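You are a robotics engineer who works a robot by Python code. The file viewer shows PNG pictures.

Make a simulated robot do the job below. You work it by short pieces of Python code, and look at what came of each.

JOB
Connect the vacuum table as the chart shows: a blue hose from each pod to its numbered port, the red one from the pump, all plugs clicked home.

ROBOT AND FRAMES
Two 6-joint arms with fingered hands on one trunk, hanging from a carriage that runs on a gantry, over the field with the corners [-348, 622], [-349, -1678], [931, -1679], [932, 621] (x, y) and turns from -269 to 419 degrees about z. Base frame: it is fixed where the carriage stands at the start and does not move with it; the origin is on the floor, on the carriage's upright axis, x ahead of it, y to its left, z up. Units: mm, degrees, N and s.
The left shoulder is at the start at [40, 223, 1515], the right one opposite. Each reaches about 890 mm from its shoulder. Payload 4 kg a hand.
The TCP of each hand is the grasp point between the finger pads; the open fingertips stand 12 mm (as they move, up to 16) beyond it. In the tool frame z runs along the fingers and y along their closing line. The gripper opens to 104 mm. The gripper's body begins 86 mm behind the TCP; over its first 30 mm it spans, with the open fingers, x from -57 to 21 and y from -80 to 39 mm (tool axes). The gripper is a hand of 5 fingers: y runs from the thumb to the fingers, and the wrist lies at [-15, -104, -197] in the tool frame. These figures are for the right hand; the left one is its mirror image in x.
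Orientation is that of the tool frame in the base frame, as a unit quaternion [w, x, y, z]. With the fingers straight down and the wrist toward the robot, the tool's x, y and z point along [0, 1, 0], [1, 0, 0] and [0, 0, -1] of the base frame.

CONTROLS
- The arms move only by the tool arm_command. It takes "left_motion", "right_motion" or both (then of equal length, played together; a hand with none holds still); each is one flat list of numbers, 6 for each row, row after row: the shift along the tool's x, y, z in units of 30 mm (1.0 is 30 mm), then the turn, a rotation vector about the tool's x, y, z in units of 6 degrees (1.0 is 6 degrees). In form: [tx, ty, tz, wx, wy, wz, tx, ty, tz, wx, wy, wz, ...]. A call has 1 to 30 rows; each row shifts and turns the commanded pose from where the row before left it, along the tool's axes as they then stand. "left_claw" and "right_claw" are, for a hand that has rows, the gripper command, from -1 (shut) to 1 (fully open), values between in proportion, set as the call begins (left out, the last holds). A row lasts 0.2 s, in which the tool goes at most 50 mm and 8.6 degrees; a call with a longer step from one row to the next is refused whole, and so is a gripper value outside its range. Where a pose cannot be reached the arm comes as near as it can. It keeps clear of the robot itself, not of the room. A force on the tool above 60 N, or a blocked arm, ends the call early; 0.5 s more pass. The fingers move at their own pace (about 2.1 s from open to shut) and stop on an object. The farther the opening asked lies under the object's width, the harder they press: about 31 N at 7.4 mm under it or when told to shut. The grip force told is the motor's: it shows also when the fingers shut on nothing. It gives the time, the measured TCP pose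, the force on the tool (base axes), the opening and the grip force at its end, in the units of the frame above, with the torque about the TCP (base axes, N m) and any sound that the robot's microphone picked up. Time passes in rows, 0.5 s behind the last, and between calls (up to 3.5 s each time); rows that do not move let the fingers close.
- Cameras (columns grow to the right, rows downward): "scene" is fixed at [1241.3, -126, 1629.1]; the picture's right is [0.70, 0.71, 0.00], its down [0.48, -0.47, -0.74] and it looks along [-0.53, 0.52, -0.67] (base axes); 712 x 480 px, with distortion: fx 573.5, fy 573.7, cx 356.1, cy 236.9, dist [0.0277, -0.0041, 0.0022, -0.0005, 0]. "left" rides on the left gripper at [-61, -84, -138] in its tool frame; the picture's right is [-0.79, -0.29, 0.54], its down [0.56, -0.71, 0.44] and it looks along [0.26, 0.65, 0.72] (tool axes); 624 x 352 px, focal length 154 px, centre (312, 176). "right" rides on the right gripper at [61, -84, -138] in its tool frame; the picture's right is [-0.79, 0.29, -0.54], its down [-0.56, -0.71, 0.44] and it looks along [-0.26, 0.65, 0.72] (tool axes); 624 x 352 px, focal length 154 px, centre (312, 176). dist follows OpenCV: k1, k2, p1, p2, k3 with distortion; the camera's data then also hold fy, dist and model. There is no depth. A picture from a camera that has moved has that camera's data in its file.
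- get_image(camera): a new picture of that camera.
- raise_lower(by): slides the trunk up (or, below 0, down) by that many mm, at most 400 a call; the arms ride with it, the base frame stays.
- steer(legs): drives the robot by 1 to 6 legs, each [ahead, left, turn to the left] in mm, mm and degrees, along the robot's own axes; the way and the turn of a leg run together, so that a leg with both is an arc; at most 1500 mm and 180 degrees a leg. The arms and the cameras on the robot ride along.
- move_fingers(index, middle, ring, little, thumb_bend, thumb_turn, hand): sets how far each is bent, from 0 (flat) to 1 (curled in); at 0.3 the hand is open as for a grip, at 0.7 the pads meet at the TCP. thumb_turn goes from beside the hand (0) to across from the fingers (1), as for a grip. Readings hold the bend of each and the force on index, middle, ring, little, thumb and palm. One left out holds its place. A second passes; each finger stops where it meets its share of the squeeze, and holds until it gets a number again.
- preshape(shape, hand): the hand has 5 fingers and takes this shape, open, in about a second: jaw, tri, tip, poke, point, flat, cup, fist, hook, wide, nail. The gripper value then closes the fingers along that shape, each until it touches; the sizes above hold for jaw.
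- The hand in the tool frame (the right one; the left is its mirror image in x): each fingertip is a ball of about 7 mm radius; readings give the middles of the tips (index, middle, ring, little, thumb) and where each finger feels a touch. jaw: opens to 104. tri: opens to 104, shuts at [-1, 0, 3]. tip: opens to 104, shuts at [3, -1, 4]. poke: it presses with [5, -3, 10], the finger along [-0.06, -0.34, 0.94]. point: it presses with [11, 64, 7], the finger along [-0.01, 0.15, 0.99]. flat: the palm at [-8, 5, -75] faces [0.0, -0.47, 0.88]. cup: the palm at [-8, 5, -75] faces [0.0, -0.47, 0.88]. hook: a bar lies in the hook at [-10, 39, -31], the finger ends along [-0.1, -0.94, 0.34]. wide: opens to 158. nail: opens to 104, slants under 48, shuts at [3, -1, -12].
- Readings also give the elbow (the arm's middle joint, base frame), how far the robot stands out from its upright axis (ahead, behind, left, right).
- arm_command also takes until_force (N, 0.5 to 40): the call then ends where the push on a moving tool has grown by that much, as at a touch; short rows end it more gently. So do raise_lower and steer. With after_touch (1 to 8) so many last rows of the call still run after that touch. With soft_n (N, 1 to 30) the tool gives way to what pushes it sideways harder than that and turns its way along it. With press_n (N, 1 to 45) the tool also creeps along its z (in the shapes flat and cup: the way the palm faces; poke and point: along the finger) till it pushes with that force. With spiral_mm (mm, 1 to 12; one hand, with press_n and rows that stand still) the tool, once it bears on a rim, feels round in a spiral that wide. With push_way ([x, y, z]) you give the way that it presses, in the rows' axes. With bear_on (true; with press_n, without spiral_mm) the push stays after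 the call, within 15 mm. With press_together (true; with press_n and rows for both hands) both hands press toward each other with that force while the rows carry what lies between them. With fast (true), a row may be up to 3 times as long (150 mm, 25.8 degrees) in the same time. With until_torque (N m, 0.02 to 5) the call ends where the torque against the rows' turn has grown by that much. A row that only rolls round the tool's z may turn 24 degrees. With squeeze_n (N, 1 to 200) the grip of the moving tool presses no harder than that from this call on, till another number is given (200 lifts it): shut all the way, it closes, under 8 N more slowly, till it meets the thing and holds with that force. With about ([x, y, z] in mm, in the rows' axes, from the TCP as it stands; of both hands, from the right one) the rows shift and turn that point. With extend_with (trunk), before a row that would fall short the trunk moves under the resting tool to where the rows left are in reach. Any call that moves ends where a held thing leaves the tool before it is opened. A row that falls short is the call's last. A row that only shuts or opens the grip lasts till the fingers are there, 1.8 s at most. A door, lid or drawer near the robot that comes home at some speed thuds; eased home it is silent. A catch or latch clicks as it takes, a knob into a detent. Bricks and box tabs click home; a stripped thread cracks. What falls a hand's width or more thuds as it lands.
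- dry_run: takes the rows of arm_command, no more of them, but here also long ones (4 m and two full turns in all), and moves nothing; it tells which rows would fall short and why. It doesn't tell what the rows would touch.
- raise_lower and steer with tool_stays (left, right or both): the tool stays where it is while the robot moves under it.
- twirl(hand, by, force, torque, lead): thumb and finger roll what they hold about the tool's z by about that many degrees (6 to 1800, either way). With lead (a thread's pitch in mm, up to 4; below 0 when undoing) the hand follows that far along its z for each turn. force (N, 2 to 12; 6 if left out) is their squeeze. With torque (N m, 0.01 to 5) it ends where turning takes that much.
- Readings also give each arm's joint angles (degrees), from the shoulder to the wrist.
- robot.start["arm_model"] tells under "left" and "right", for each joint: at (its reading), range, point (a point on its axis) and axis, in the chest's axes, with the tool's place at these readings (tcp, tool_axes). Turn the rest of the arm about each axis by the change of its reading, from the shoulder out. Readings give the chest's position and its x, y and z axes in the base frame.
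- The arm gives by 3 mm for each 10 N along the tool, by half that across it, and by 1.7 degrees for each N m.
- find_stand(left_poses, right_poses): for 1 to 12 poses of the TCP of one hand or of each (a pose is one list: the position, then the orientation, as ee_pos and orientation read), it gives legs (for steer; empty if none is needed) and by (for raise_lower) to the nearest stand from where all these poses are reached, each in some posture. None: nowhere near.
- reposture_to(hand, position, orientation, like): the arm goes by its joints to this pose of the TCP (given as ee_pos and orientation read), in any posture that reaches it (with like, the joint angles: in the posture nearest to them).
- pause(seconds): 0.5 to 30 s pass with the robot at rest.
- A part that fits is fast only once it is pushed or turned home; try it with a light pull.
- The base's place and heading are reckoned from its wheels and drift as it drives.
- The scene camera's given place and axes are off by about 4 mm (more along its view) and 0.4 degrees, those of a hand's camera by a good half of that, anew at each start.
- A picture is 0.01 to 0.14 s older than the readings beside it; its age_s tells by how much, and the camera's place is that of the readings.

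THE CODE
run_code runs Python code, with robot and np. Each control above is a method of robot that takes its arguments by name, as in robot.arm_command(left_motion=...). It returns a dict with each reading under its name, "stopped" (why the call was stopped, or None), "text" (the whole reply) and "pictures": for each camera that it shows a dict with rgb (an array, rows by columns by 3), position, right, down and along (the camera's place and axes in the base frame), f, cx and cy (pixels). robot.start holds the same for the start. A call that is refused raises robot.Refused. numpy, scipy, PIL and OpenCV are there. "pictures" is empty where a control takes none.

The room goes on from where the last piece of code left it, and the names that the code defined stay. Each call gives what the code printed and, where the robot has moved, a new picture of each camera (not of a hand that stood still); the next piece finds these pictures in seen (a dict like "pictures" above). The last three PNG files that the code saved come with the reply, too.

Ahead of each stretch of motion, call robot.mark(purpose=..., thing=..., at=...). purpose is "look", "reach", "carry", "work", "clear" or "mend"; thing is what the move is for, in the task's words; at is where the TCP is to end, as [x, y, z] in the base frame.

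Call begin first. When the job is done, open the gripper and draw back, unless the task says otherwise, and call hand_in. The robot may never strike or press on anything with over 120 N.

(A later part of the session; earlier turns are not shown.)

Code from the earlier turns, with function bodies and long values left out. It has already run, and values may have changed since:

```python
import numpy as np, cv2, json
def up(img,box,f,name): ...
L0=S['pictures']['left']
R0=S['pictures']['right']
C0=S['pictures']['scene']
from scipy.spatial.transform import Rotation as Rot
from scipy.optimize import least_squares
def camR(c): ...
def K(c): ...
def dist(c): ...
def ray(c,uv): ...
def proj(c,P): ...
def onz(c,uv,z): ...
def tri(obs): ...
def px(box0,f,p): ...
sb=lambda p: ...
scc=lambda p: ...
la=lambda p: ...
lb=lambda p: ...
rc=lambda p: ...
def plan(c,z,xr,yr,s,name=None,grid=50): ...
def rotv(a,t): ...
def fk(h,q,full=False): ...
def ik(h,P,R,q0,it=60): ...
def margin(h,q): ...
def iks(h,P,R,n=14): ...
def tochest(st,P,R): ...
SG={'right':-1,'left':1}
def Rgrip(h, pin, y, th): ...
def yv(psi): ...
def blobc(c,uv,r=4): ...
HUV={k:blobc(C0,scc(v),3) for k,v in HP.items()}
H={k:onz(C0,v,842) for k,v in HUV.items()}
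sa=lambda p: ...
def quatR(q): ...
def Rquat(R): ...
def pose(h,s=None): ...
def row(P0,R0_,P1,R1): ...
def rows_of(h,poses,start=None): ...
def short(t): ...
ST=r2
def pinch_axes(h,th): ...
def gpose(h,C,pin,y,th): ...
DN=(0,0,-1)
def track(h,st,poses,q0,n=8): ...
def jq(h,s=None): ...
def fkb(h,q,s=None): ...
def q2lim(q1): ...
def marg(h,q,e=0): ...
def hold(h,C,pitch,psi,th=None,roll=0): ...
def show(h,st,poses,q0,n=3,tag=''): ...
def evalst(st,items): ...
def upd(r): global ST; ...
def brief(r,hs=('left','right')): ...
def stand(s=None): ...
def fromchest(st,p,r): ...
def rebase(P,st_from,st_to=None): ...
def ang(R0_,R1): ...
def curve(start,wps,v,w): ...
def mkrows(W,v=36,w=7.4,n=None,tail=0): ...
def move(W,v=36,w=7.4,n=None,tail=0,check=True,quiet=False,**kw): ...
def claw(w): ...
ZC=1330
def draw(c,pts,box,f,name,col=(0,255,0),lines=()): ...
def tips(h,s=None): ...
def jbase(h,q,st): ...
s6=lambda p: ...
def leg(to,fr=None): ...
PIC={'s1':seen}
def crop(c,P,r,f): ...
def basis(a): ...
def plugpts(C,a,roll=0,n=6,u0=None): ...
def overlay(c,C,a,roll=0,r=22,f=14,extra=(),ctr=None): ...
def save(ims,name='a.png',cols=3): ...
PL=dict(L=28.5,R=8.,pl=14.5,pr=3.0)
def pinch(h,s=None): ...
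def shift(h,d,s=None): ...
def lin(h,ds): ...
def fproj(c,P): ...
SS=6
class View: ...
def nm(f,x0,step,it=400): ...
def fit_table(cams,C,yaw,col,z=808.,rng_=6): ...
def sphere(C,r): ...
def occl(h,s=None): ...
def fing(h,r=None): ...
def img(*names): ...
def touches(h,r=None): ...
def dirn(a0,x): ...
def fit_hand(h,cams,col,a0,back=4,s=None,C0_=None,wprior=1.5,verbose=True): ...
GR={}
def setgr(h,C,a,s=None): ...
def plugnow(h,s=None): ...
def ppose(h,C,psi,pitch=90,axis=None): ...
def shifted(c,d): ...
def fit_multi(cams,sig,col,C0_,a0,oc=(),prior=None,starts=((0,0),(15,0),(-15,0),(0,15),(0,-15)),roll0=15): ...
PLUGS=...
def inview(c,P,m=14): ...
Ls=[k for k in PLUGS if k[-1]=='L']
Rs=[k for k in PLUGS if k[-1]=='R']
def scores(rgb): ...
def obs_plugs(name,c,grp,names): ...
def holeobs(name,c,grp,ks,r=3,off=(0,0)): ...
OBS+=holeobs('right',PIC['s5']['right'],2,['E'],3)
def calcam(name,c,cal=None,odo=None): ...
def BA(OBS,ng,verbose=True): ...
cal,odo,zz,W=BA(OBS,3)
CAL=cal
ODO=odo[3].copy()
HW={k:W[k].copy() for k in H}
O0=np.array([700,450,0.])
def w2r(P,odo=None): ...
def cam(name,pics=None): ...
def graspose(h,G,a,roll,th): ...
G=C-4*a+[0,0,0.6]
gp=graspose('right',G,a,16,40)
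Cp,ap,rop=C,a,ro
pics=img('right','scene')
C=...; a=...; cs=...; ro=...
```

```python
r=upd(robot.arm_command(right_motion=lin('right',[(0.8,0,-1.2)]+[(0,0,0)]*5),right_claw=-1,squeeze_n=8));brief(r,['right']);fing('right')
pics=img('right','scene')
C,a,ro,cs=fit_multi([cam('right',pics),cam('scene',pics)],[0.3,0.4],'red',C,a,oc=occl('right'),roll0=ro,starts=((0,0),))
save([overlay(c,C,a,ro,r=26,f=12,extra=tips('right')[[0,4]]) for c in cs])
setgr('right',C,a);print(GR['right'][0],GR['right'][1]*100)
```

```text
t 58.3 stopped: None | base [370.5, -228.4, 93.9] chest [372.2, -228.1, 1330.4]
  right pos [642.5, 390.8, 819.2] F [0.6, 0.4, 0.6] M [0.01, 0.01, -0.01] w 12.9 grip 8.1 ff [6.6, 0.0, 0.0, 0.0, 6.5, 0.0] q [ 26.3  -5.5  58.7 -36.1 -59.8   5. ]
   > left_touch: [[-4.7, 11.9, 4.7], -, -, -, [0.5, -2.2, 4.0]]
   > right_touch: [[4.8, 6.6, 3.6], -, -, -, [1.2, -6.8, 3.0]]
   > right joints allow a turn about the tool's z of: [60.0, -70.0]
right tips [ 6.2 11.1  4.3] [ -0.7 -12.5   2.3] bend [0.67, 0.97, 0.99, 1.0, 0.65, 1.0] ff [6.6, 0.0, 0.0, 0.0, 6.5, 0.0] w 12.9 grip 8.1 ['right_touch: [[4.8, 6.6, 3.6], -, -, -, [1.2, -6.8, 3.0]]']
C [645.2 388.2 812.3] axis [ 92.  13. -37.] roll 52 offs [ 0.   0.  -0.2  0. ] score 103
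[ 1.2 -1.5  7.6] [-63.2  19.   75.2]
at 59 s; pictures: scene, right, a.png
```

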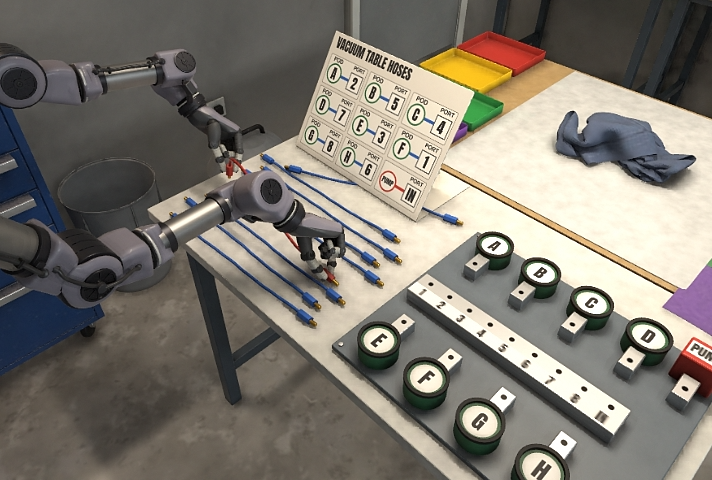

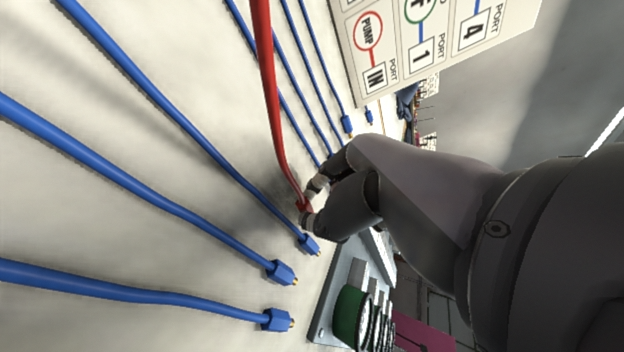

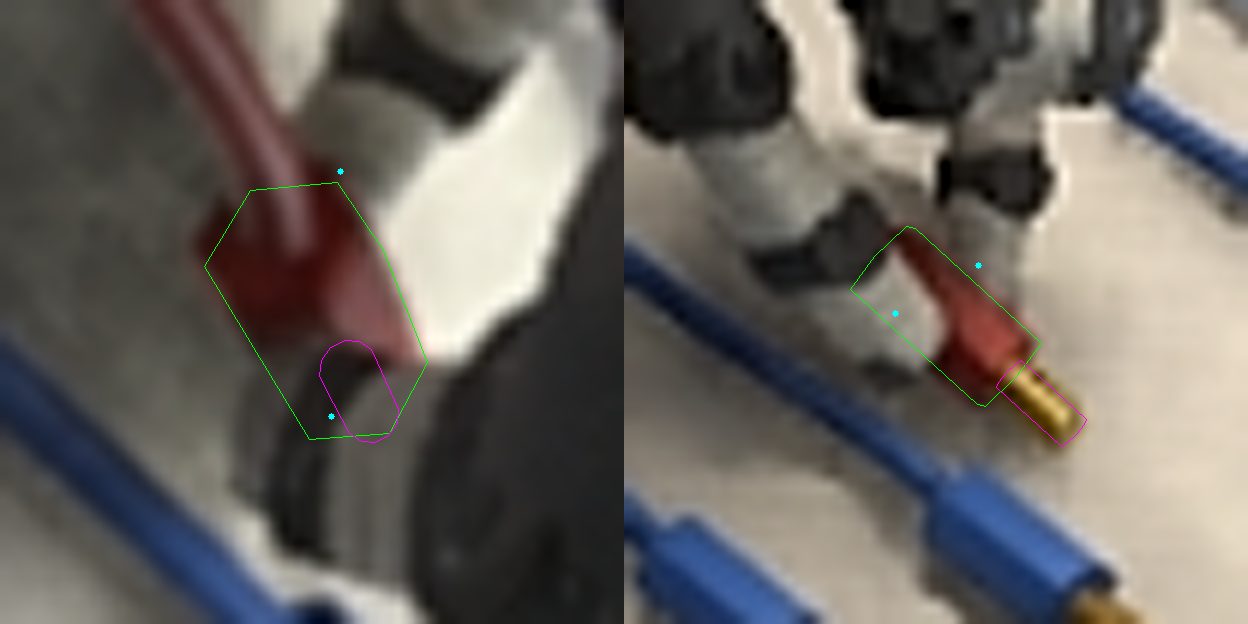

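```python
GR['left']=(np.array([0.,4,7]),np.array([0.66,0.33,0.675])/np.linalg.norm([0.66,0.33,0.675]))
HS=np.array([[6.5,20,4.3,8],[8.5,33,-10,8],[9,39,-22,9],[10,44,-35,9.5],[11,35,-54,10],[11,25,-75,12],[-.5,-21,3,8],[0,-29,-16,10],[0,-35,-51,13],
 [-10,34,-27,9],[-9.5,18,-28,8],[-9.5,1.7,-28.7,8],[-29,26,-37,8.5],[-27,0,-38,7.5],[-49,14.5,-46.5,7.5],[-45,-3.6,-47,7],[-49,12,-64,9],[-48,8,-82,11],[-29,22,-75,11],[-45,-25,-110,14],[-38,-55,-130,20],[-15,-70,-152,35],[-15,-104,-197,48],[61,-84,-138,16]])
ZP=838.4
PODS=[HW[k][:2]+[0,61 if k in 'ABCD' else -61] for k in 'ABCDEFGH']
def sdbox(P,lo,hi):
    d=np.maximum(np.array(lo)-P,P-np.array(hi));return np.linalg.norm(np.maximum(d,0),axis=1)+np.minimum(d.max(1),0)
def sdcyl(P,c,r,top):
    d=np.stack([np.linalg.norm(P[:,:2]-c[:2],axis=1)-r,P[:,2]-top],1);return np.linalg.norm(np.maximum(d,0),axis=1)+np.minimum(d.max(1),0)
def clear(h,ps,done,own=None):
    P=ps[0]+(HS[:,:3]*[-SG[h],1,1])@ps[1].T;d=[sdcyl(P,c,37,846) for c in PODS]+[sdbox(P,(1211,637,700),(1273,695,883)),sdbox(P,(792,455,700),(1200,513,ZP))]
    d+=[sdbox(P,(*(HW[k][:2]-15),700),(*(HW[k][:2]+15),ZP)) for k in 'ABCDEFGHP']
    d+=[sdcyl(P,HW[k],8,ZP+29) for k in done if k!=own]+[sdcyl(P,HW[k],3,ZP+55) for k in done if k!=own]
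    return (np.min(d,0)-HS[:,3]).min()
SEAT=ZP+14.25
def yawtab(h,k,done):
    print(h,k,' '.join('%d:%.0f'%(p,clear(h,ppose(h,(*HW[k][:2],SEAT),p),done,k)) for p in range(-60,151,15)))
yawtab('right','P',['IN']);yawtab('left','IN',['P']);yawtab('left','P',['IN']);yawtab('right','IN',['P'])
QI=[30,-5,60,25,-60,5]
def beststand(items,x0,bounds=((-300,925),(-400,100),(0,110))):
    def f(x):
        pen=sum(max(0,b[0]-v)+max(0,v-b[1]) for v,b in zip(x,bounds))
        return -min(evalst((x[0],x[1],x[2],ZC),items)[0],12)+0.2*pen
    o=nm(f,x0,[40,40,8],90);return (*np.round(o.x),ZC),round(-o.fun,1)
for pL,pR in [(60,75),(45,90),(30,90),(60,105)]:
    it=[('left',[ppose('left',(*HW['IN'][:2],z),pL) for z in (SEAT+50,SEAT)],QI),('right',[ppose('right',(*HW['P'][:2],z),pR) for z in (SEAT+50,SEAT)],QI)]
    st,m=beststand(it,(900,-20,60));print(pL,pR,st,m,evalst(st,it)[1][::2])
```

```text
right P -60:5 -45:8 -30:9 -15:9 0:10 15:9 30:6 45:-3 60:-10 75:-16 90:-20 105:-21 120:-27 135:-27 150:-30
left IN -60:7 -45:7 -30:7 -15:7 0:7 15:7 30:7 45:7 60:7 75:7 90:7 105:7 120:7 135:7 150:7
left P -60:-13 -45:-12 -30:-13 -15:-24 0:-24 15:-30 30:-34 45:-27 60:-26 75:-25 90:-23 105:-15 120:-6 135:0 150:7
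right IN -60:8 -45:8 -30:8 -15:8 0:8 15:8 30:8 45:8 60:8 75:8 90:8 105:8 120:8 135:8 150:8
60 75 (np.float64(919.0), np.float64(-4.0), np.float64(62.0), 1330) -4.1 [array([ 22.3, -16.1,  84.9,  18.9, -82.1,  24.5]), array([ 62.6, -10.3,  15.4,  35.3, -54. ,  -1.9])]
45 90 (np.float64(921.0), np.float64(41.0), np.float64(62.0), 1330) -3.6 [array([ 22.5, -17.3,  85. ,  23. , -91. ,  13.4]), array([ 61.8,  -7.9,  17.7,  40.2, -66.8, -15.9])]
30 90 (np.float64(919.0), np.float64(32.0), np.float64(68.0), 1330) -1.8 [array([ 36.4, -19.9,  61.5,  26.2, -93. ,  -1.8]), array([ 53.6,  -2.4,  34.1,  41.2, -72.7, -10.4])]
60 105 (np.float64(925.0), np.float64(100.0), np.float64(52.0), 1330) -7.0 [array([  2.7, -19.4, 110.9,  12.7, -85.6,  28.2]), array([ 69.4, -15.1,   2.5,  39. , -72. , -31.2])]
at 59 s; pictures: none, as the robot has not moved
```

```python
for pL,pR,Cr in [(35,75,(1385,420)),(45,75,(1385,420)),(30,60,(1375,400))]:
    it=[('left',[ppose('left',(*HW['IN'][:2],z),pL) for z in (SEAT+75,SEAT)],QI),('right',[ppose('right',(*Cr,z),pR) for z in (SEAT+75,)],QI)]
    st,m=beststand(it,(915,-40,55));print(pL,pR,np.array(st),m,evalst(st,it)[1])
for pR in (15,25):
    it=[('right',[ppose('right',(*HW['P'][:2],z),pR) for z in (SEAT+70,SEAT)],QI)]
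    st,m=beststand(it,(880,50,65));print(pR,np.array(st),m,evalst(st,it)[1])
```

```text
35 75 [ 841.  -15.   57. 1330.] 10.1 [array([ 43.7, -11.6,  55.7,  31.4, -85. ,   8.4]), array([ 48.7, -10.2,  33.1,  35.3, -70.3,  -1.9]), array([ 56.5,  10.3,  32.2,  49.1, -78.3, -14.5])]
45 75 [ 876.  -60.   60. 1330.] 11.1 [array([ 43.5,  -9.6,  56.4,  31.3, -81.6,  13. ]), array([ 48.1,  -8.4,  34.6,  35.4, -67.3,   2.9]), array([ 54.4,   8.5,  36.6,  47.2, -76.4,  -9.3])]
30 60 [ 798.   -8.   48. 1330.] 10.0 [array([ 44.2,  -5.4,  55.9,  35.8, -84.9,   9. ]), array([ 49.6,  -4.7,  32.3,  39.2, -70.5,  -2.5]), array([ 56.3,   3.9,  33.1,  43.3, -70.8,  -5.4])]
15 [ 800.   90.   73. 1330.] 12.0 [array([ 16.2,  -0.1,  92.4,  -8.4, -64.8,  75.8]), array([ 14.4,  -0. ,  81.4,  -9.5, -52.3,  78.1])]
25 [ 800.   90.   73. 1330.] 12.0 [array([ 16.8,   4.2,  92.7,   3.6, -65.1,  65.5]), array([ 15.3,   3.7,  81.9,   3.3, -52.8,  64.8])]
at 59 s; pictures: none, as the robot has not moved
```

```python
SA=(876,-60,60,ZC)
Lc=rebase(ppose('left',(*HW['IN'][:2],920),45),SA);Rc=rebase(ppose('right',(1385,420,920),75),SA)
print(Lc[0],Rc[0])
robot.mark(purpose='carry',thing='red hose',at=np.round(Rc[0]).tolist())
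move({'left':[Lc],'right':[shift('right',(-14,2,28)),Rc]},v=25,w=7,right_claw=-1,squeeze_n=15);fing('right');fing('left')
```

```text
[306.  398.4 926.4] [530.9 458.6 925.1]
t 61.6 stopped: None | base [370.5, -228.5, 93.9] chest [372.3, -228.1, 1330.3]
  left pos [306.7, 399.0, 928.2] F [0.9, 0.1, 0.7] M [-0.02, 0.01, 0.03] w 8.9 grip 10.3 ff [10.1, 0.1, 0.0, 0.0, 10.3, 0.0] q [ 43.6  -9.8  54.8  31.2 -80.3  12.1]
  right pos [531.8, 460.1, 925.2] F [0.5, 0.7, -0.2] M [-0.03, 0.02, 0.0] w 11.1 grip 15.0 ff [14.0, 0.0, 0.0, 0.1, 14.0, 0.0] q [ 57.1   8.5  30.   47.9 -74.2 -12.7]
   > left_touch: [[-4.5, 7.5, 4.4], -, -, -, [1.2, -6.3, 4.0]]
   > right_touch: [[4.6, 6.9, 2.7], -, -, -, [1.2, -6.9, 2.7]]
   > left joints allow a turn about the tool's z of: [30.0, -60.0]
   > right joints allow a turn about the tool's z of: [60.0, 0.0]
right tips [ 6.2 11.1  4.3] [ -0.6 -12.3   2.4] bend [0.68, 1.0, 1.0, 1.0, 0.66, 1.0] ff [14.0, 0.0, 0.0, 0.1, 14.0, 0.0] w 11.1 grip 15.0 ['right_touch: [[4.6, 6.9, 2.7], -, -, -, [1.2, -6.9, 2.7]]']
left tips [-5.8 11.9  4.5] [  3.  -11.1   3.8] bend [0.66, 0.93, 0.95, 0.96, 0.7, 1.0] ff [10.1, 0.1, 0.0, 0.0, 10.3, 0.0] w 8.9 grip 10.3 ['left_touch: [[-4.5, 7.5, 4.4], -, -, -, [1.2, -6.3, 4.0]]']
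at 62 s; pictures: scene, right, left
```

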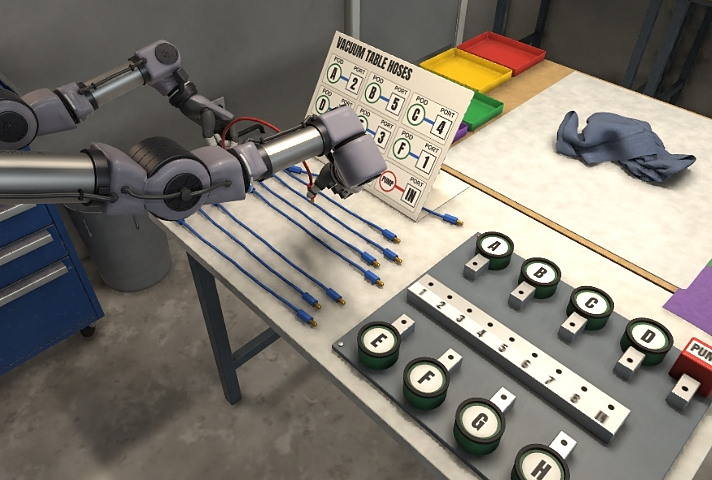

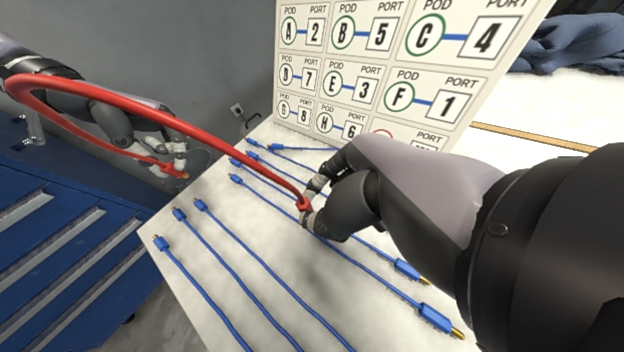

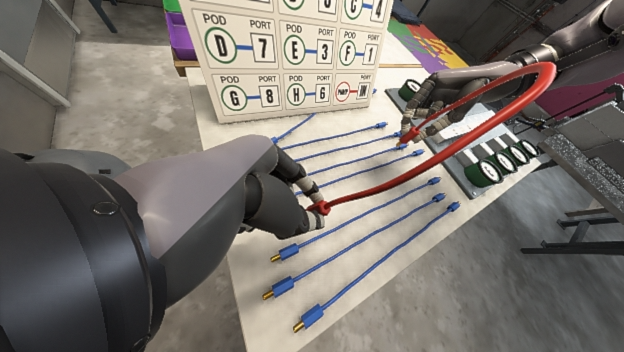

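```python
OTHER={'left':'right','right':'left'}
ROLL={'left':15,'right':15}
def fit_held(h,pics,col,names=None,sig=None,starts=((0,0),(10,0),(-10,0),(0,10),(0,-10)),show_=True,s=None):
    s=s or ST;names=names or [h,OTHER[h]];sig=sig or [{h:0.4,OTHER[h]:0.8,'scene':1.0}[n] for n in names]
    P,R=pose(h,s);ft=np.array(s[h+'_fingertips']);mid=P+R@(ft[0]+ft[4])/2
    C0_,a0=plugnow(h,s)
    def prior(C,a): d=mid-C;off=d-a*(d@a);return 0.4*(off@off)
    C,a,ro,cs=fit_multi([cam(n,pics) for n in names],sig,col,C0_,a0,oc=occl(h,s),prior=prior,starts=starts,roll0=ROLL[h])
    ROLL[h]=ro
    print('  tool C',R.T@(C-P),'axis',np.round(R.T@a*100),'back %.1f'%((C-mid)@a),'off',(mid-C)-a*((mid-C)@a),'tilt %.1f'%np.degrees(np.arccos(-a[2])))
    return C,a,[overlay(c,C,a,ro,r=22,f=10,extra=tips(h,s)[[0,4]]) for c in cs]
PIC['s9']=seen
Cl,al,i1=fit_held('left',seen,'red');Cr,ar,i2=fit_held('right',seen,'red',['right','left','scene'])
save(i1+[np.zeros_like(i1[0])]+i2)
```

```text
C [312.9 396.9 923.2] axis [-23.  10. -97.] roll 55 offs [0.2 0.  0.1 0.2] score 315
  tool C [-1.2  0.9  8.1] axis [80. 37. 47.] back 2.2 off [-3.   1.3  0.9] tilt 14.8
C [528.  456.6 923.5] axis [  -1.    5. -100.] roll 29 offs [-0.1  0.   0.3 -0.2 -0.5  0.6] score 273
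  tool C [ 2.3 -1.7  4.6] axis [-63.  24.  74.] back 1.0 off [0.  1.4 0.1] tilt 2.8
at 62 s; pictures: a.png
```

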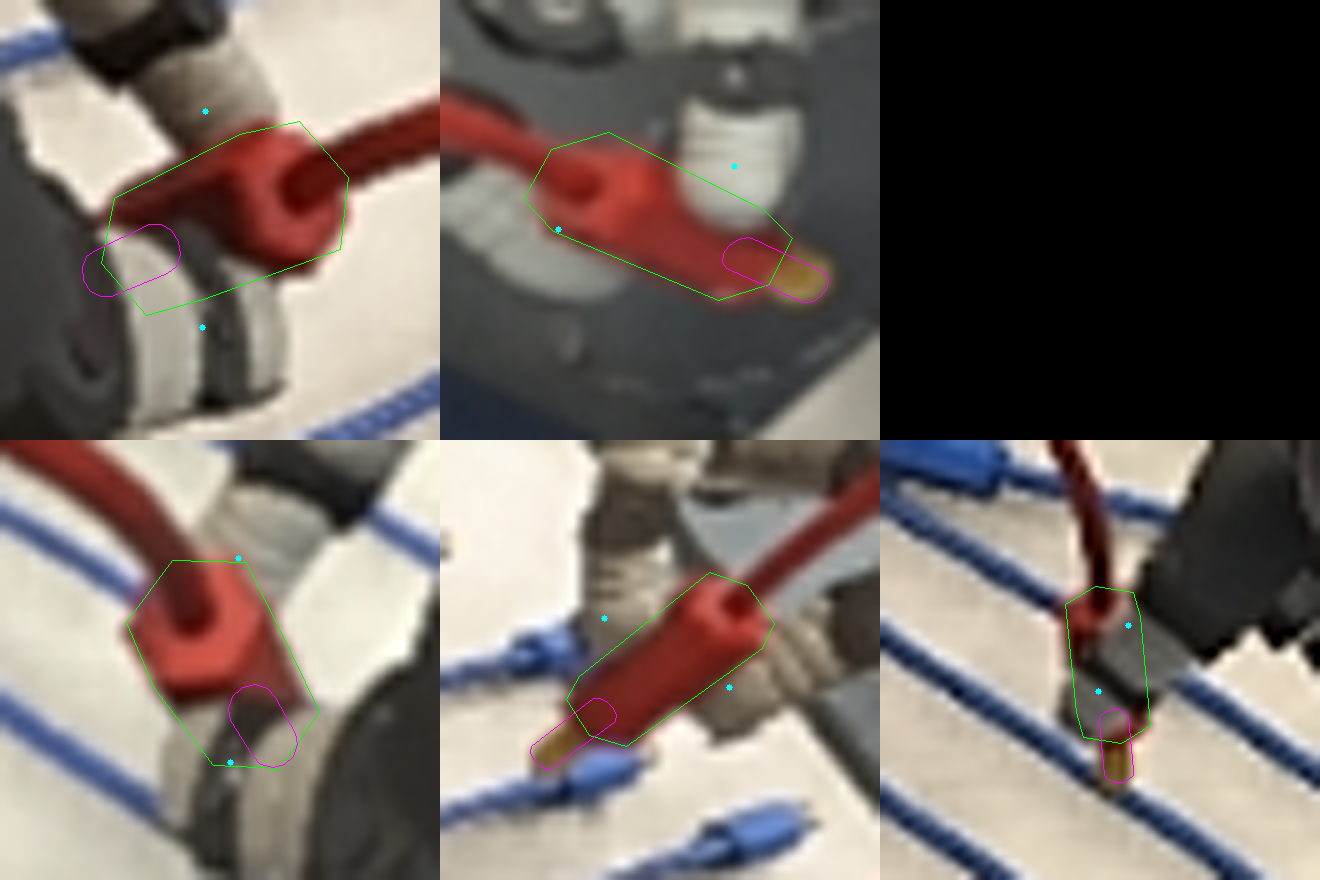

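```python
setgr('left',Cl,al);setgr('right',Cr,ar)
yawtab('left','IN',[])
for pL in (45,55,65):
    show('left',SA,[ppose('left',(*HW['IN'][:2],z),pL) for z in (SEAT+45,SEAT)],QI)
robot.mark(purpose='carry',thing='red hose',at=[1176,495,926])
brief(upd(robot.steer(legs=[leg(SA)])));print(stand())
```

```text
left IN -60:5 -45:5 -30:4 -15:5 0:4 15:-4 30:1 45:5 60:4 75:-2 90:-13 105:-13 120:-13 135:-6 150:-6
 left (876, -60, 60, 1330) min margin -50.0 first [ 46.6  -4.6  40.2  49.2 -72.8  10.1] last [ 65.2  -3.5   2.   59.2 -56.6 -12. ]
 left (876, -60, 60, 1330) min margin 12.5 first [ 36.2  -6.1  58.3  43.2 -70.2  22.9] last [ 39.4  -5.4  44.8  47.2 -63.1  14.8]
 left (876, -60, 60, 1330) min margin 7.1 first [ 29.1  -8.6  69.1  35.6 -65.8  33.2] last [ 30.5  -7.6  59.   39.4 -59.1  27. ]
t 64.8 stopped: None | base [865.7, -58.6, 59.6] chest [866.3, -58.3, 1330.4]
  left pos [1166.0, 495.5, 925.5] F [0.1, -0.2, -0.1] M [0.01, 0.04, 0.01] w 8.9 grip 10.2 ff [10.2, 0.0, 0.0, 0.0, 10.2, 0.0] q [ 43.4  -9.8  55.1  31.1 -80.1  12.4]
  right pos [1384.9, 419.2, 924.8] F [0.2, -0.8, -0.6] M [0.01, 0.0, -0.02] w 11.0 grip 15.2 ff [13.9, 0.0, 0.0, 0.1, 13.9, 0.0] q [ 56.9   8.4  30.3  47.7 -74.2 -12.5]
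   > left_touch: [[-5.0, 8.2, 3.8], -, -, -, [0.8, -6.2, 3.9]]
   > right_touch: [[5.3, 7.4, 3.4], -, -, -, [1.0, -7.1, 2.2]]
(866.3, -58.3, 59.66314284015574, 1330.4)
at 65 s; pictures: scene, right, left
```

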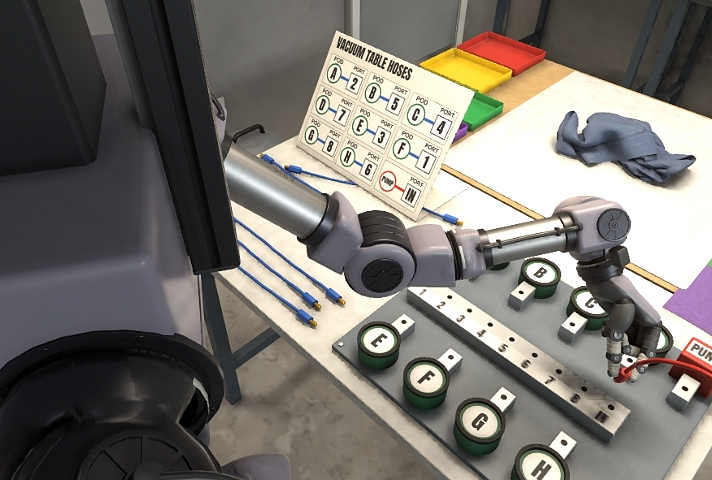

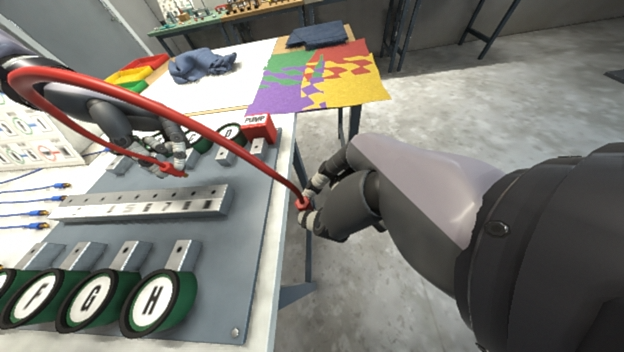

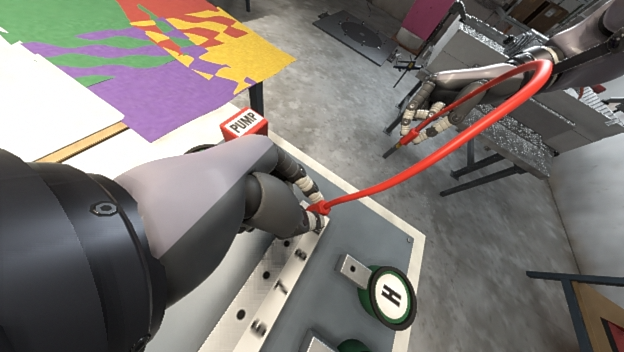

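```python
PIC['s10']=seen
def hole_uv(c,P,search=4.):
    # dark disc on a light top, found in a rectified patch; returns pixel and quality
    s=3;xs=np.arange(-12,12.01,1/s);X,Y=np.meshgrid(xs,xs)
    uv=fproj(c,np.stack([P[0]+X.ravel(),P[1]+Y.ravel(),np.full(X.size,P[2])],1)).astype('f')
    g=cv2.remap(c['rgb'].astype('f').mean(2),uv[:,0].reshape(X.shape),uv[:,1].reshape(X.shape),cv2.INTER_LINEAR)
    best=None
    for dx in np.arange(-search,search+.1,1):
        for dy in np.arange(-search,search+.1,1):
            r=np.hypot(X-dx,Y-dy);ring=g[(r>6.5)&(r<8)];q=np.percentile(ring,10)-g[r<3].mean()
            if best is None or q>best[0]:best=(q,dx,dy)
    _,dx,dy=best
    for k in range(3):
        r=np.hypot(X-dx,Y-dy);ring=g[(r>6.5)&(r<8)];bg=np.median(ring);m=np.clip(bg*0.85-g,0,None)*(r<6.5)
        if m.sum()<=0:return None,0,None
        dx,dy=(m*X).sum()/m.sum(),(m*Y).sum()/m.sum()
    q=(np.percentile(ring,5)-g[r<2.5].mean())/bg
    return fproj(c,P+[dx,dy,0])[0],q,np.array([dx,dy])
HOBS=[]
def locate(pics,names=('left','right'),search=4.,verbose=True,qmin=0.3):
    global ODO
    ob=[]
    for n in names:
        c=cam(n,pics)
        for k in HW:
            P=w2r(HW[k]);d=P-c['position'];dn=np.linalg.norm(d)
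            if not inview(c,P,10) or dn>480 or -d[2]/dn<0.35: continue
            uv,q,dd=hole_uv(c,P,search)
            if q>qmin: ob.append((n,k,c,uv,q,dd))
    if len(ob)<1: print('no holes');return ob
    o0=ODO.copy()
    def f(x): return np.concatenate([(fproj(c,w2r(HW[k],x))[0]-uv)/0.35 for n,k,c,uv,q,dd in ob]+[(x-o0)/[6,6,0.4]])
    o=least_squares(f,o0,loss='cauchy');ODO=o.x
    if verbose:
        print('ODO',np.round(ODO,2).tolist(),' '.join('%s%s(%.1f,%.1f)'%(n[0],k,*(onz(c,uv,ZP)-w2r(HW[k]))[:2]) for n,k,c,uv,q,dd in ob))
    return ob
ob=locate(seen);ob=locate(seen,search=2);HOBS.append((seen,ob,4))
Cl,al,i1=fit_held('left',seen,'red',['left','right','scene']);Cr,ar,i2=fit_held('right',seen,'red')
save(i1+i2)
```

```text
ODO [0.78, 0.31, -0.2] l6(0.5,-0.7) l7(1.2,-1.1) l8(1.5,-0.9) lH(0.8,-2.2) r6(-2.3,0.8) r7(-1.9,0.4) r8(-2.0,0.8) rIN(-2.1,0.6) rD(-1.3,1.1) rP(-1.0,0.9) rG(-3.2,0.1) rH(-2.6,-0.1)
ODO [0.87, 0.04, -0.16] l6(0.6,-0.8) l7(1.3,-1.2) l8(1.6,-0.9) lH(1.0,-2.2) r6(-2.3,0.8) r7(-1.8,0.3) r8(-2.0,0.8) rIN(-2.1,0.6) rD(-1.3,1.1) rP(-1.0,1.0) rG(-3.1,0.0) rH(-2.5,-0.1)
C [1170.   490.7  924.6] axis [-20.  27. -94.] roll 48 offs [ 0.1 -0.1  0.3 -0.2 -0.7  0. ] score 482
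  tool C [-3.7 -0.2  5.1] axis [85. 36. 39.] back -1.8 off [-1.1  1.3  0.6] tilt 19.7
C [1378.3  419.7  924. ] axis [   2.   -1. -100.] roll 54 offs [-0.1  0.  -0.   0.3] score 277
  tool C [ 4.3 -1.1  5. ] axis [-65.  19.  74.] back 0.6 off [2.3 0.1 0.1] tilt 1.4
at 65 s; pictures: a.png
```

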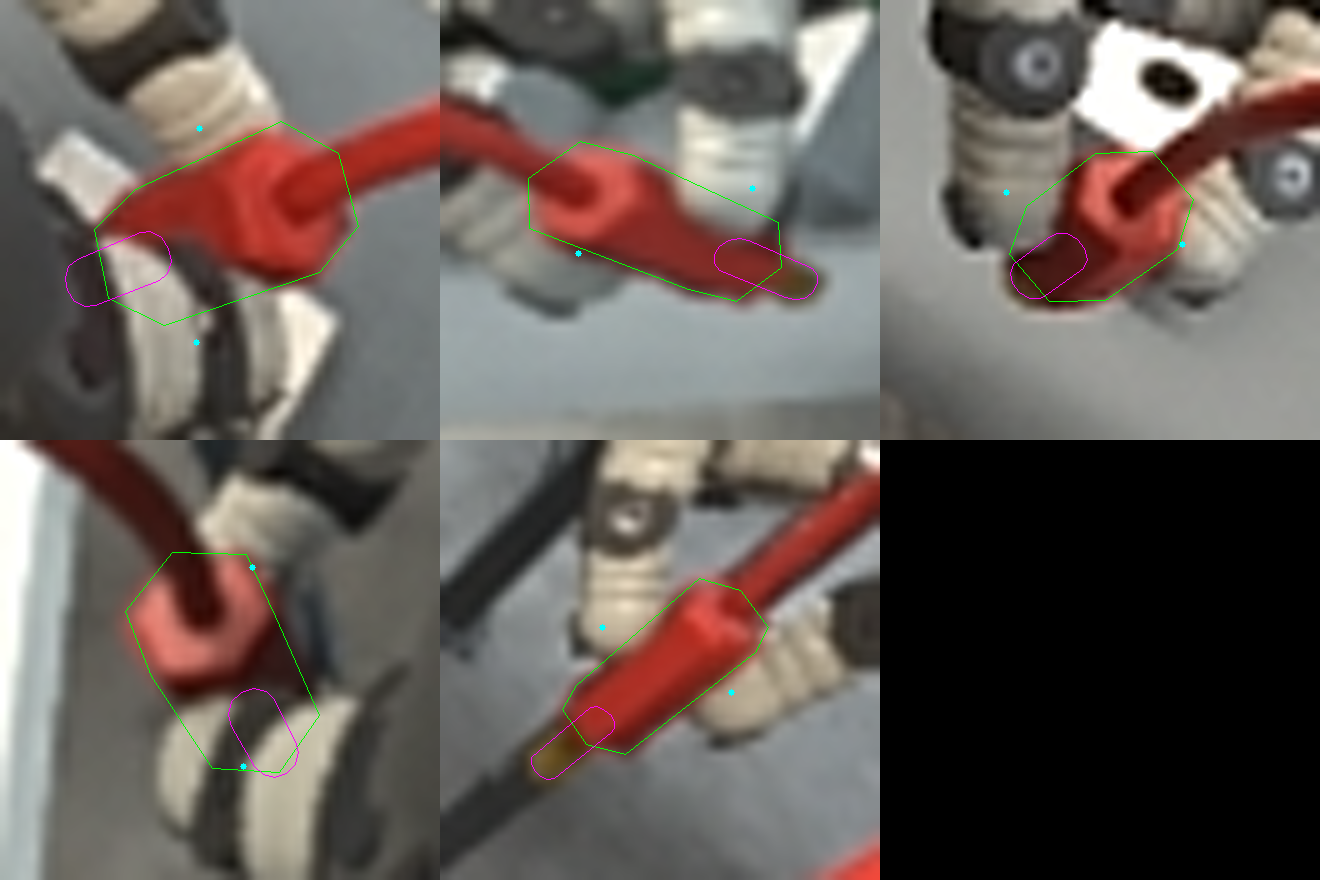

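```python
def allobs():
    o=list(OBS)
    for pics,ob,g in HOBS: o+=[(n,pics[n],g,k,uv,0.25) for n,k,c,uv,q,dd in ob]
    return o
cal,odo,zz,W=BA(allobs(),4);CAL=cal;ODO=odo[4].copy();HW={k:W[k].copy() for k in H};ZP=zz[1];SEAT=ZP+14.25
ob=locate(PIC['s10'],search=2)
Cl,al,i1=fit_held('left',PIC['s10'],'red',['left','right','scene']);Cr,ar,i2=fit_held('right',PIC['s10'],'red')
setgr('left',Cl,al);setgr('right',Cr,ar)
yawtab('left','IN',[])
for pL in (45,55,65):
    show('left',stand(),[ppose('left',(*HW['IN'][:2],z),pL) for z in (SEAT+25,SEAT)],QI)
```

```text
{'scene': [-0.84, 0.39, -3.57, -0.03, 0.11, -0.18], 'left': [0.42, -0.9, 1.25, -0.09, 0.21, 0.2], 'right': [-0.37, 0.38, -0.36, -0.35, 0.17, -0.15]}
[[0.0, 0.0, 0.0], [-1.21, 2.09, -0.07], [-1.98, 0.33, -0.06], [-2.2, 0.82, -0.4], [0.07, -1.57, 0.02]] [807.1 839.8] rms 0.5438766980149662
ODO [0.07, -1.58, 0.02] l6(-0.0,0.0) l7(0.1,-0.1) l8(0.2,0.1) lH(-0.1,-0.2) r6(0.3,-0.1) r7(0.2,-0.2) r8(-0.1,0.2) rIN(-0.4,0.3) rD(-0.1,0.1) rP(-0.3,0.3) rG(-0.1,-0.1) rH(-0.1,0.2)
C [1170.   491.4  923.6] axis [-19.  27. -94.] roll 50 offs [ 0.1  0.   0.  -0.2 -0.1  0. ] score 487
  tool C [-2.8  0.5  5.3] axis [84. 36. 40.] back -0.7 off [-1.3  0.9  0.5] tilt 19.4
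C [1378.9  419.7  923.6] axis [   1.   -0. -100.] roll 56 offs [-0.1  0.1 -0.2  0.3] score 281
  tool C [ 3.6 -0.8  4.9] axis [-64.  19.  75.] back 1.1 off [1.7 0.  0. ] tilt 0.4
left IN -60:3 -45:-3 -30:-9 -15:3 0:-2 15:-8 30:1 45:3 60:-2 75:-11 90:-21 105:-21 120:-15 135:-14 150:-12
 left (866.3, -58.3, 59.66314284015574, 1330.4) min margin -50.0 first [ 53.9  -3.5  19.8  59.2 -64.6  -0.5] last [ 48.5  -3.6  27.   57.2 -65.    2. ]
 left (866.3, -58.3, 59.66314284015574, 1330.4) min margin 13.3 first [ 36.6  -5.3  51.4  50.3 -64.   18.8] last [ 39.6  -4.8  41.8  53.8 -60.1  12.7]
 left (866.3, -58.3, 59.66314284015574, 1330.4) min margin 7.7 first [ 28.5  -7.8  64.   42.3 -58.8  29.9] last [ 29.8  -7.2  57.6  45.3 -55.3  25.6]
at 65 s; pictures: none, as the robot has not moved
```

```python
TIP=PL['L']/2+PL['pl']
def above(k,gap): return w2r(HW[k])+[0,0,TIP+gap]
robot.mark(purpose='carry',thing='red hose plug to port IN',at=np.round(ppose('left',above('IN',7),53)[0]).tolist())
move({'left':[ppose('left',above('IN',25),53),ppose('left',above('IN',7),53)]},v=20,w=6);fing('left')
pics=img('left','right','scene')
Cl,al,i1=fit_held('left',pics,'red',['left','right','scene'])
print('tip - hole',Cl+al*TIP-w2r(HW['IN']))
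ob=locate(pics,search=2)
save(i1)
```

```text
t 66.4 stopped: None | base [866.0, -58.5, 59.6] chest [866.8, -58.3, 1330.4]
  left pos [1170.8, 499.3, 876.9] F [-0.8, 0.5, -1.2] M [0.01, 0.0, -0.03] w 8.9 grip 10.2 ff [10.3, 0.1, 0.0, 0.0, 10.3, 0.0] q [ 39.4  -4.7  46.5  52.3 -64.3  15.4]
   > left_touch: [[-4.6, 7.9, 4.2], -, -, -, [1.2, -5.6, 4.1]]
   > right_touch: [[5.7, 7.3, 2.6], -, -, -, [1.0, -7.3, 3.4]]
   > left joints allow a turn about the tool's z of: [20.0, -50.0]
left tips [-5.8 11.9  4.5] [  3.  -11.1   3.8] bend [0.66, 0.93, 0.95, 0.96, 0.7, 1.0] ff [10.3, 0.1, 0.0, 0.0, 10.3, 0.0] w 8.9 grip 10.2 ['left_touch: [[-4.6, 7.9, 4.2], -, -, -, [1.2, -5.6, 4.1]]']
C [1175.7  495.7  876.9] axis [   1.   -0. -100.] roll 81 offs [ 0.1 -0.1 -0.1 -0.1 -0.5  0.7] score 438
  tool C [-2.7  0.   5.5] axis [84. 36. 41.] back -0.7 off [-1.4  1.2 -0. ] tilt 0.4
tip - hole [-0.   0.2  8.4]
ODO [0.0, -1.88, 0.03] l6(0.0,0.2) l7(0.3,0.5) lP(2.1,1.3) lH(0.6,-0.4) r6(-1.1,-0.4) r7(-1.1,0.2) r8(-1.0,0.5) rD(-0.9,0.2) rP(-1.0,0.9) rG(-0.8,-0.7) rH(-0.7,-0.3)
at 67 s; pictures: scene, left, a.png
```

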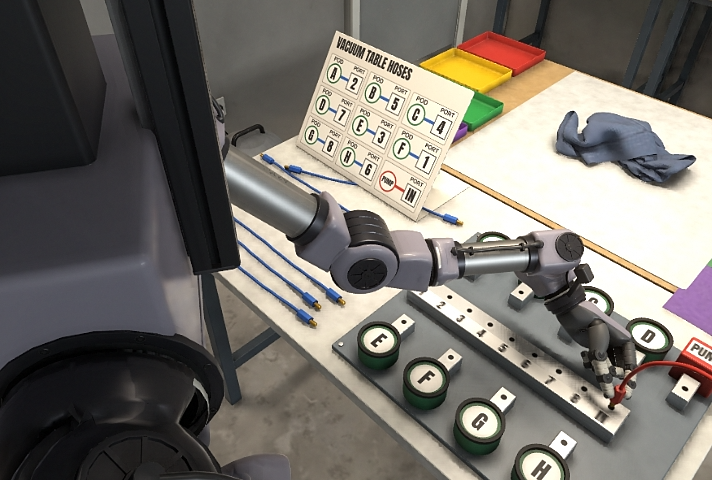

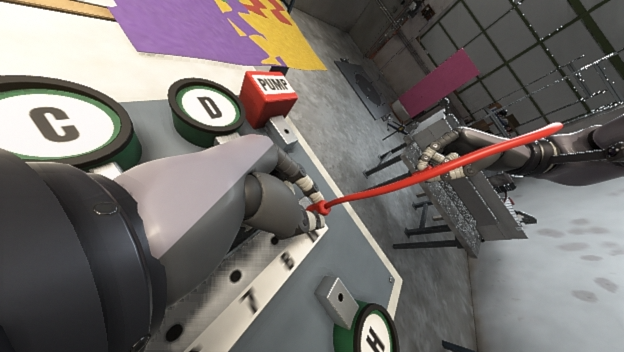

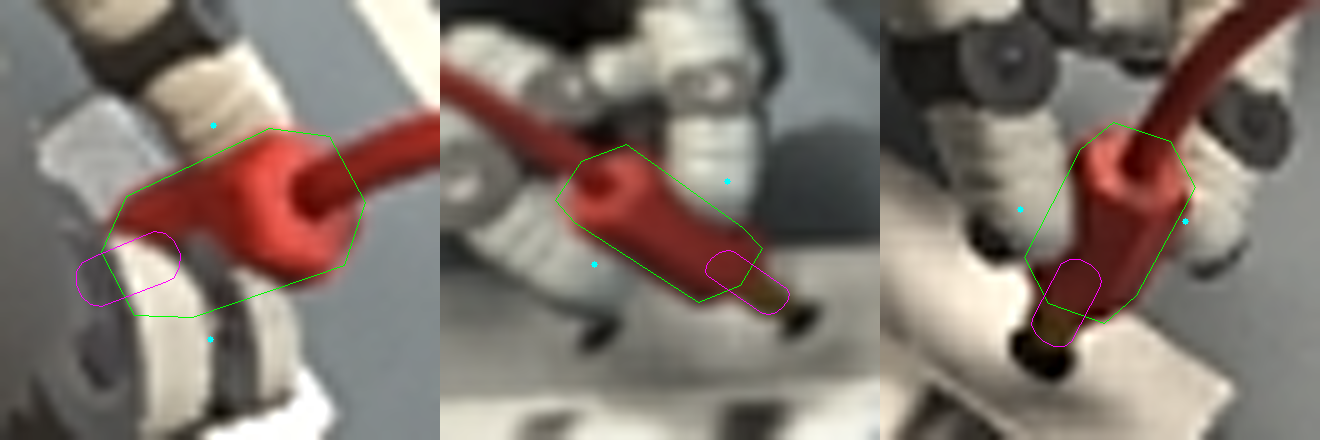

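```python
setgr('left',Cl,al)
def depth(h): C,a=plugnow(h);return ZP-(C+a*TIP)[2]
robot.mark(purpose='work',thing='red hose plug into port IN',at=np.round(pose('left')[0]-[0,0,23]).tolist())
r=upd(robot.arm_command(left_motion=lin('left',[(0,0,-3)]*8),until_force=5));brief(r,['left']);fing('left');print('depth',depth('left'))
pics=img('left','right','scene')
Cl,al,i1=fit_held('left',pics,'red',['left','right','scene'],starts=((0,0),))
print('tip - hole',Cl+al*TIP-w2r(HW['IN']));save(i1)
```

```text
t 68.6 stopped: stopped in row 7 (left hand): the force on the tool changed by as much as was asked; the commanded pose now lies on the row's line, as far along as the tool got | base [866.0, -58.5, 59.5] chest [867.3, -57.9, 1330.5]
  left pos [1172.0, 499.8, 864.3] F [0.0, -0.3, 1.3] M [0.04, 0.0, -0.01] w 8.9 grip 10.3 ff [10.5, 0.0, 0.0, 0.0, 10.2, 0.0] q [ 41.8  -4.4  39.5  54.5 -61.7  11.3]
   > left_touch: [[-4.7, 7.6, 4.2], -, -, -, [-0.3, -6.1, 5.5]]
   > right_touch: [[4.4, 6.5, 2.9], -, -, -, [1.8, -6.7, 1.8]]
   > left joints allow a turn about the tool's z of: [10.0, -40.0]
   > stopped in row 7 (left hand): the force on the tool changed by as much as was asked; the commanded pose now lies on the row's line, as far along as the tool got
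left tips [-5.8 11.9  4.5] [  1.4 -11.3   4.3] bend [0.66, 0.93, 0.95, 0.96, 0.7, 1.0] ff [10.5, 0.0, 0.0, 0.0, 10.2, 0.0] w 8.9 grip 10.3 ['left_touch: [[-4.7, 7.6, 4.2], -, -, -, [-0.3, -6.1, 5.5]]']
depth 4.2360987296293615
C [1176.2  497.   863.4] axis [   0.   -5. -100.] roll 80 offs [ 0.   0.1 -0.2 -0.1 -0.   0.8] score 397
  tool C [-1.5  0.5  4.9] axis [84. 33. 43.] back 0.9 off [-0.   0.1 -0. ] tilt 2.6
tip - hole [ 0.3  0.1 -5.1]
at 69 s; pictures: scene, left, a.png
```

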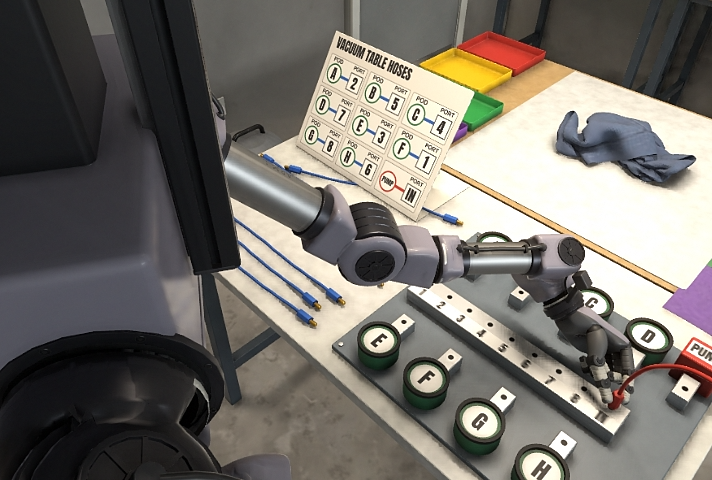

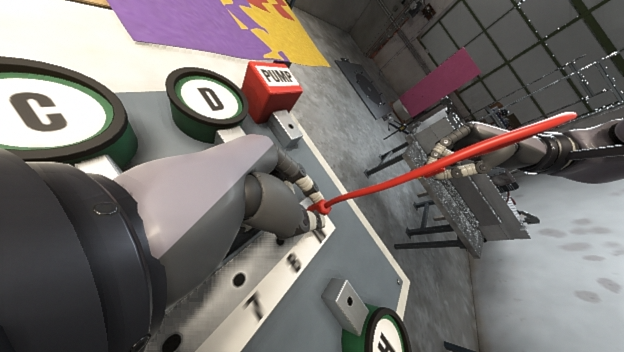

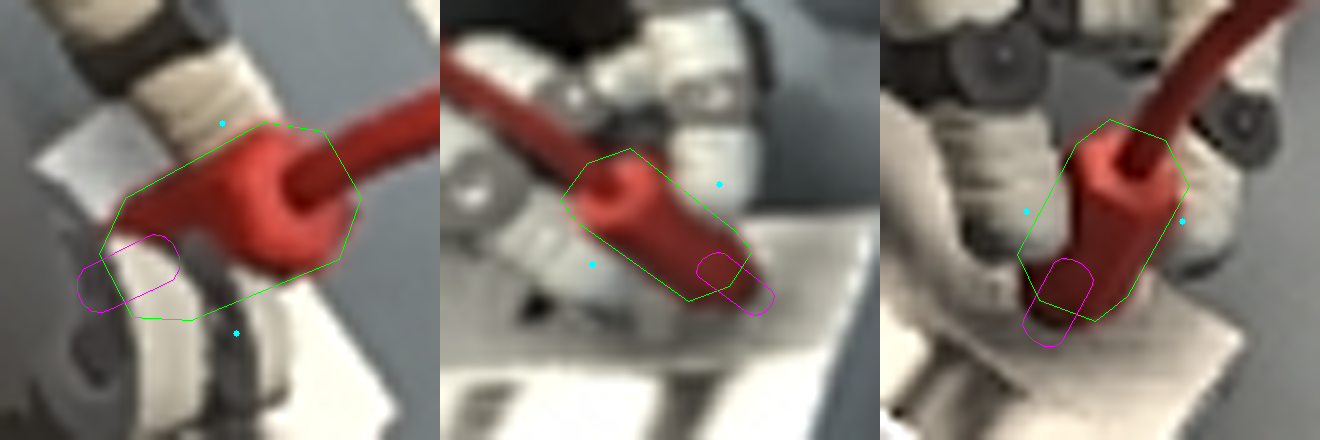

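```python
setgr('left',Cl,al)
r=upd(robot.arm_command(left_motion=lin('left',[(-0.1,-0.15,-1.5)]*10),until_force=18));brief(r,['left']);fing('left');print('depth',depth('left'))
pics=img('left','right','scene')
Cl,al,i1=fit_held('left',pics,'red',['left','right','scene'],starts=((0,0),))
print('tip - hole',Cl+al*TIP-w2r(HW['IN']));save(i1)
```

```text
t 71.0 stopped: None | base [866.0, -58.5, 59.5] chest [867.4, -57.4, 1330.6]
  left pos [1171.8, 499.5, 851.8] F [-1.4, -1.6, 8.6] M [-0.01, -0.04, -0.01] w 6.6 grip 10.6 ff [9.3, 0.0, 0.0, 0.1, 10.9, 0.1] q [ 44.4  -4.   32.2  57.5 -59.2   6.4]
   > left_touch: [[-4.8, 8.3, 4.1], -, -, -, [-1.5, -6.8, 4.5]]
   > right_touch: [[4.8, 7.2, 3.4], -, -, -, [0.8, -7.1, 3.4]]
   > left joints allow a turn about the tool's z of: [0.0, -40.0]
left tips [-6.4 10.   4.2] [ -0.8 -10.3   4.7] bend [0.67, 0.93, 0.95, 0.96, 0.7, 1.0] ff [9.3, 0.0, 0.0, 0.1, 10.9, 0.1] w 6.6 grip 10.6 ['left_touch: [[-4.8, 8.3, 4.1], -, -, -, [-1.5, -6.8, 4.5]]']
depth 17.589935706069127
C [1176.7  495.7  858.6] axis [   1.    0. -100.] roll 66 offs [ 0.   0.1  0.1 -0.9  0.1 -0.2] score 432
  tool C [-8.4 -2.5  2.9] axis [84. 36. 40.] back -5.5 off [-0.3  0.7 -0. ] tilt 0.5
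tip - hole [  0.9   0.2 -10. ]
at 72 s; pictures: scene, left, a.png
```

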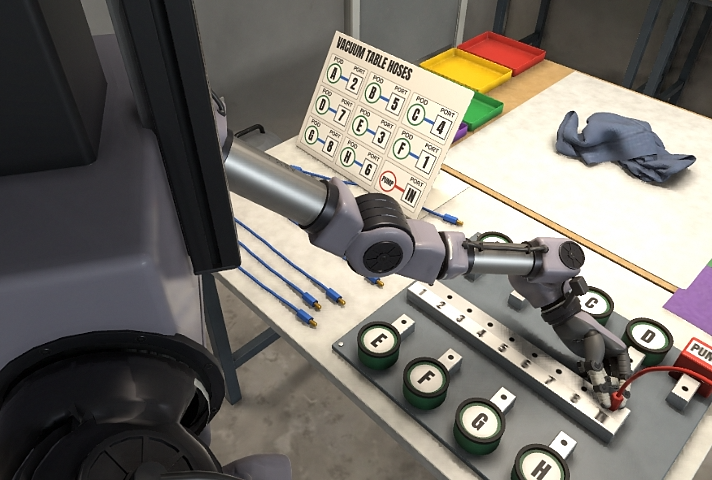

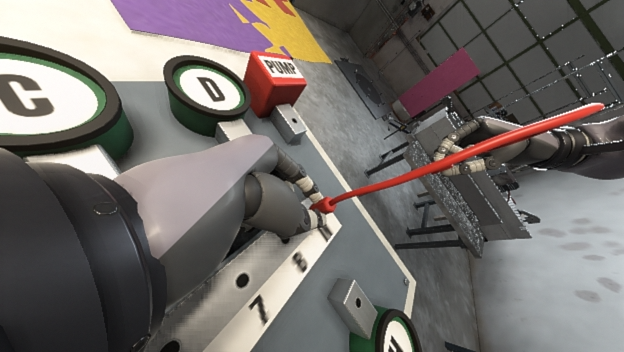

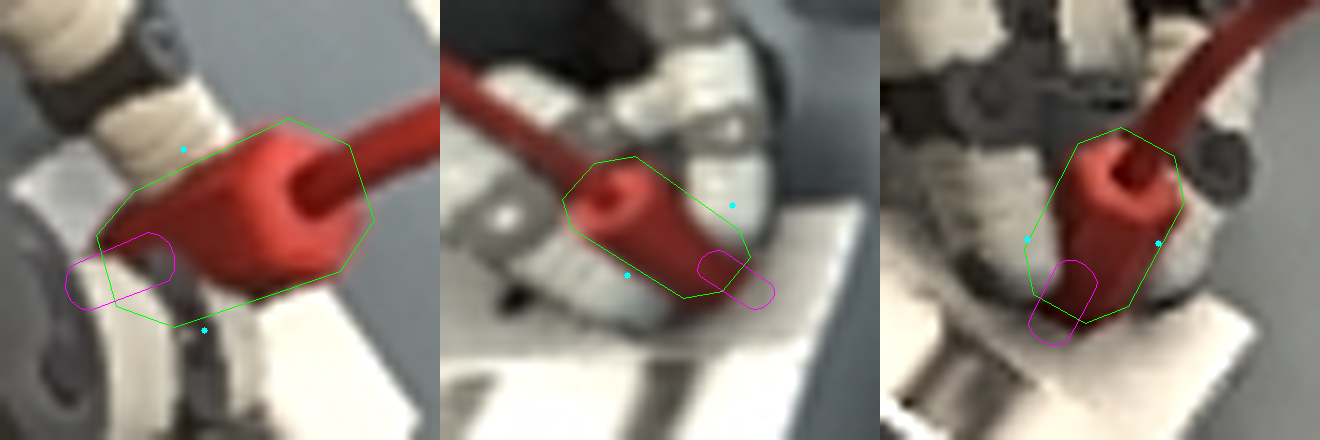

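```python
def azim(h):
    t=tips(h);d=t[0]-t[4];return float(np.degrees(np.arctan2(d[1],d[0])))
az=azim('left');print(az)
G=np.r_[w2r(HW['IN'])[:2],Cl[2]+5]
gp=gpose('left',G,DN,yv(az),45);print(clear('left',(gp[0]-[0,0,8],gp[1]),[]),ang(gp[1],pose('left')[1]))
show('left',stand(),[pose('left'),gp],jq('left'))
robot.mark(purpose='mend',thing='red hose plug in port IN',at=np.round(gp[0]).tolist())
r=upd(robot.arm_command(left_motion=lin('left',[(0,0,2.5),(0,0,0)]),left_claw=claw(24),squeeze_n=26));fing('left')
move({'left':[gp]},v=8,w=5);fing('left');print(gp[0]-pose('left')[0])
pics=img('left','right','scene')
C,a,ro,cs=fit_multi([cam(n,pics) for n in('left','right','scene')],[0.4,0.8,1],'red',Cl,al,oc=occl('left'),roll0=ROLL['left'],starts=((0,0),))
print(C-tips('left')[[0,4]].mean(0))
save([overlay(c,C,a,ro,r=22,f=10,extra=tips('left')[[0,4]]) for c in cs])
```

```text
47.71777105158313
6.40462265106828 23.341562677900555
 left (867.4, -57.4, 59.64746436104077, 1330.6) min margin 5.3 first [ 43.7  -4.1  33.7  56.9 -59.6   7.3] last [ 31.9 -11.2  60.9  28.5 -60.5  11.6]
left tips [-7.  12.8  4.4] [  0.5 -11.5   5.9] bend [0.64, 0.93, 0.95, 0.96, 0.7, 1.0] ff [0.7, 0.0, 0.0, 0.1, 0.1, 0.0] w 3.4 grip 0.1 ['left_touch: [[-5.3, 9.2, 4.6], -, -, -, -]']
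t 74.2 stopped: None | base [866.0, -58.6, 59.5] chest [867.2, -58.2, 1330.5]
  left pos [1171.6, 499.3, 865.1] F [-0.3, 0.3, 0.7] M [-0.01, -0.02, 0.01] w 24.8 grip 0.0 ff [0.0, 0.1, 0.0, 0.0, 0.0, 0.1] q [ 32.2 -11.   60.5  28.8 -60.4  11.7]
   > right_touch: [[4.9, 7.8, 3.8], -, -, -, [0.5, -6.8, 2.5]]
   > left joints allow a turn about the tool's z of: [40.0, -70.0]
left tips [-6.8 18.4  4.5] [ -0.1 -19.4   3.1] bend [0.61, 0.93, 0.95, 0.96, 0.6, 1.0] ff [0.0, 0.1, 0.0, 0.0, 0.0, 0.1] w 24.8 grip 0.0 []
[ 0.7 -0.4 -1.2]
C [1176.6  495.1  859.2] axis [   1.   -0. -100.] roll 77 offs [ 0.1  0.  -0.2  0.  -0.5  0.3] score 432
[ 1.  -0.9 -5.7]
at 75 s; pictures: scene, left, a.png
```

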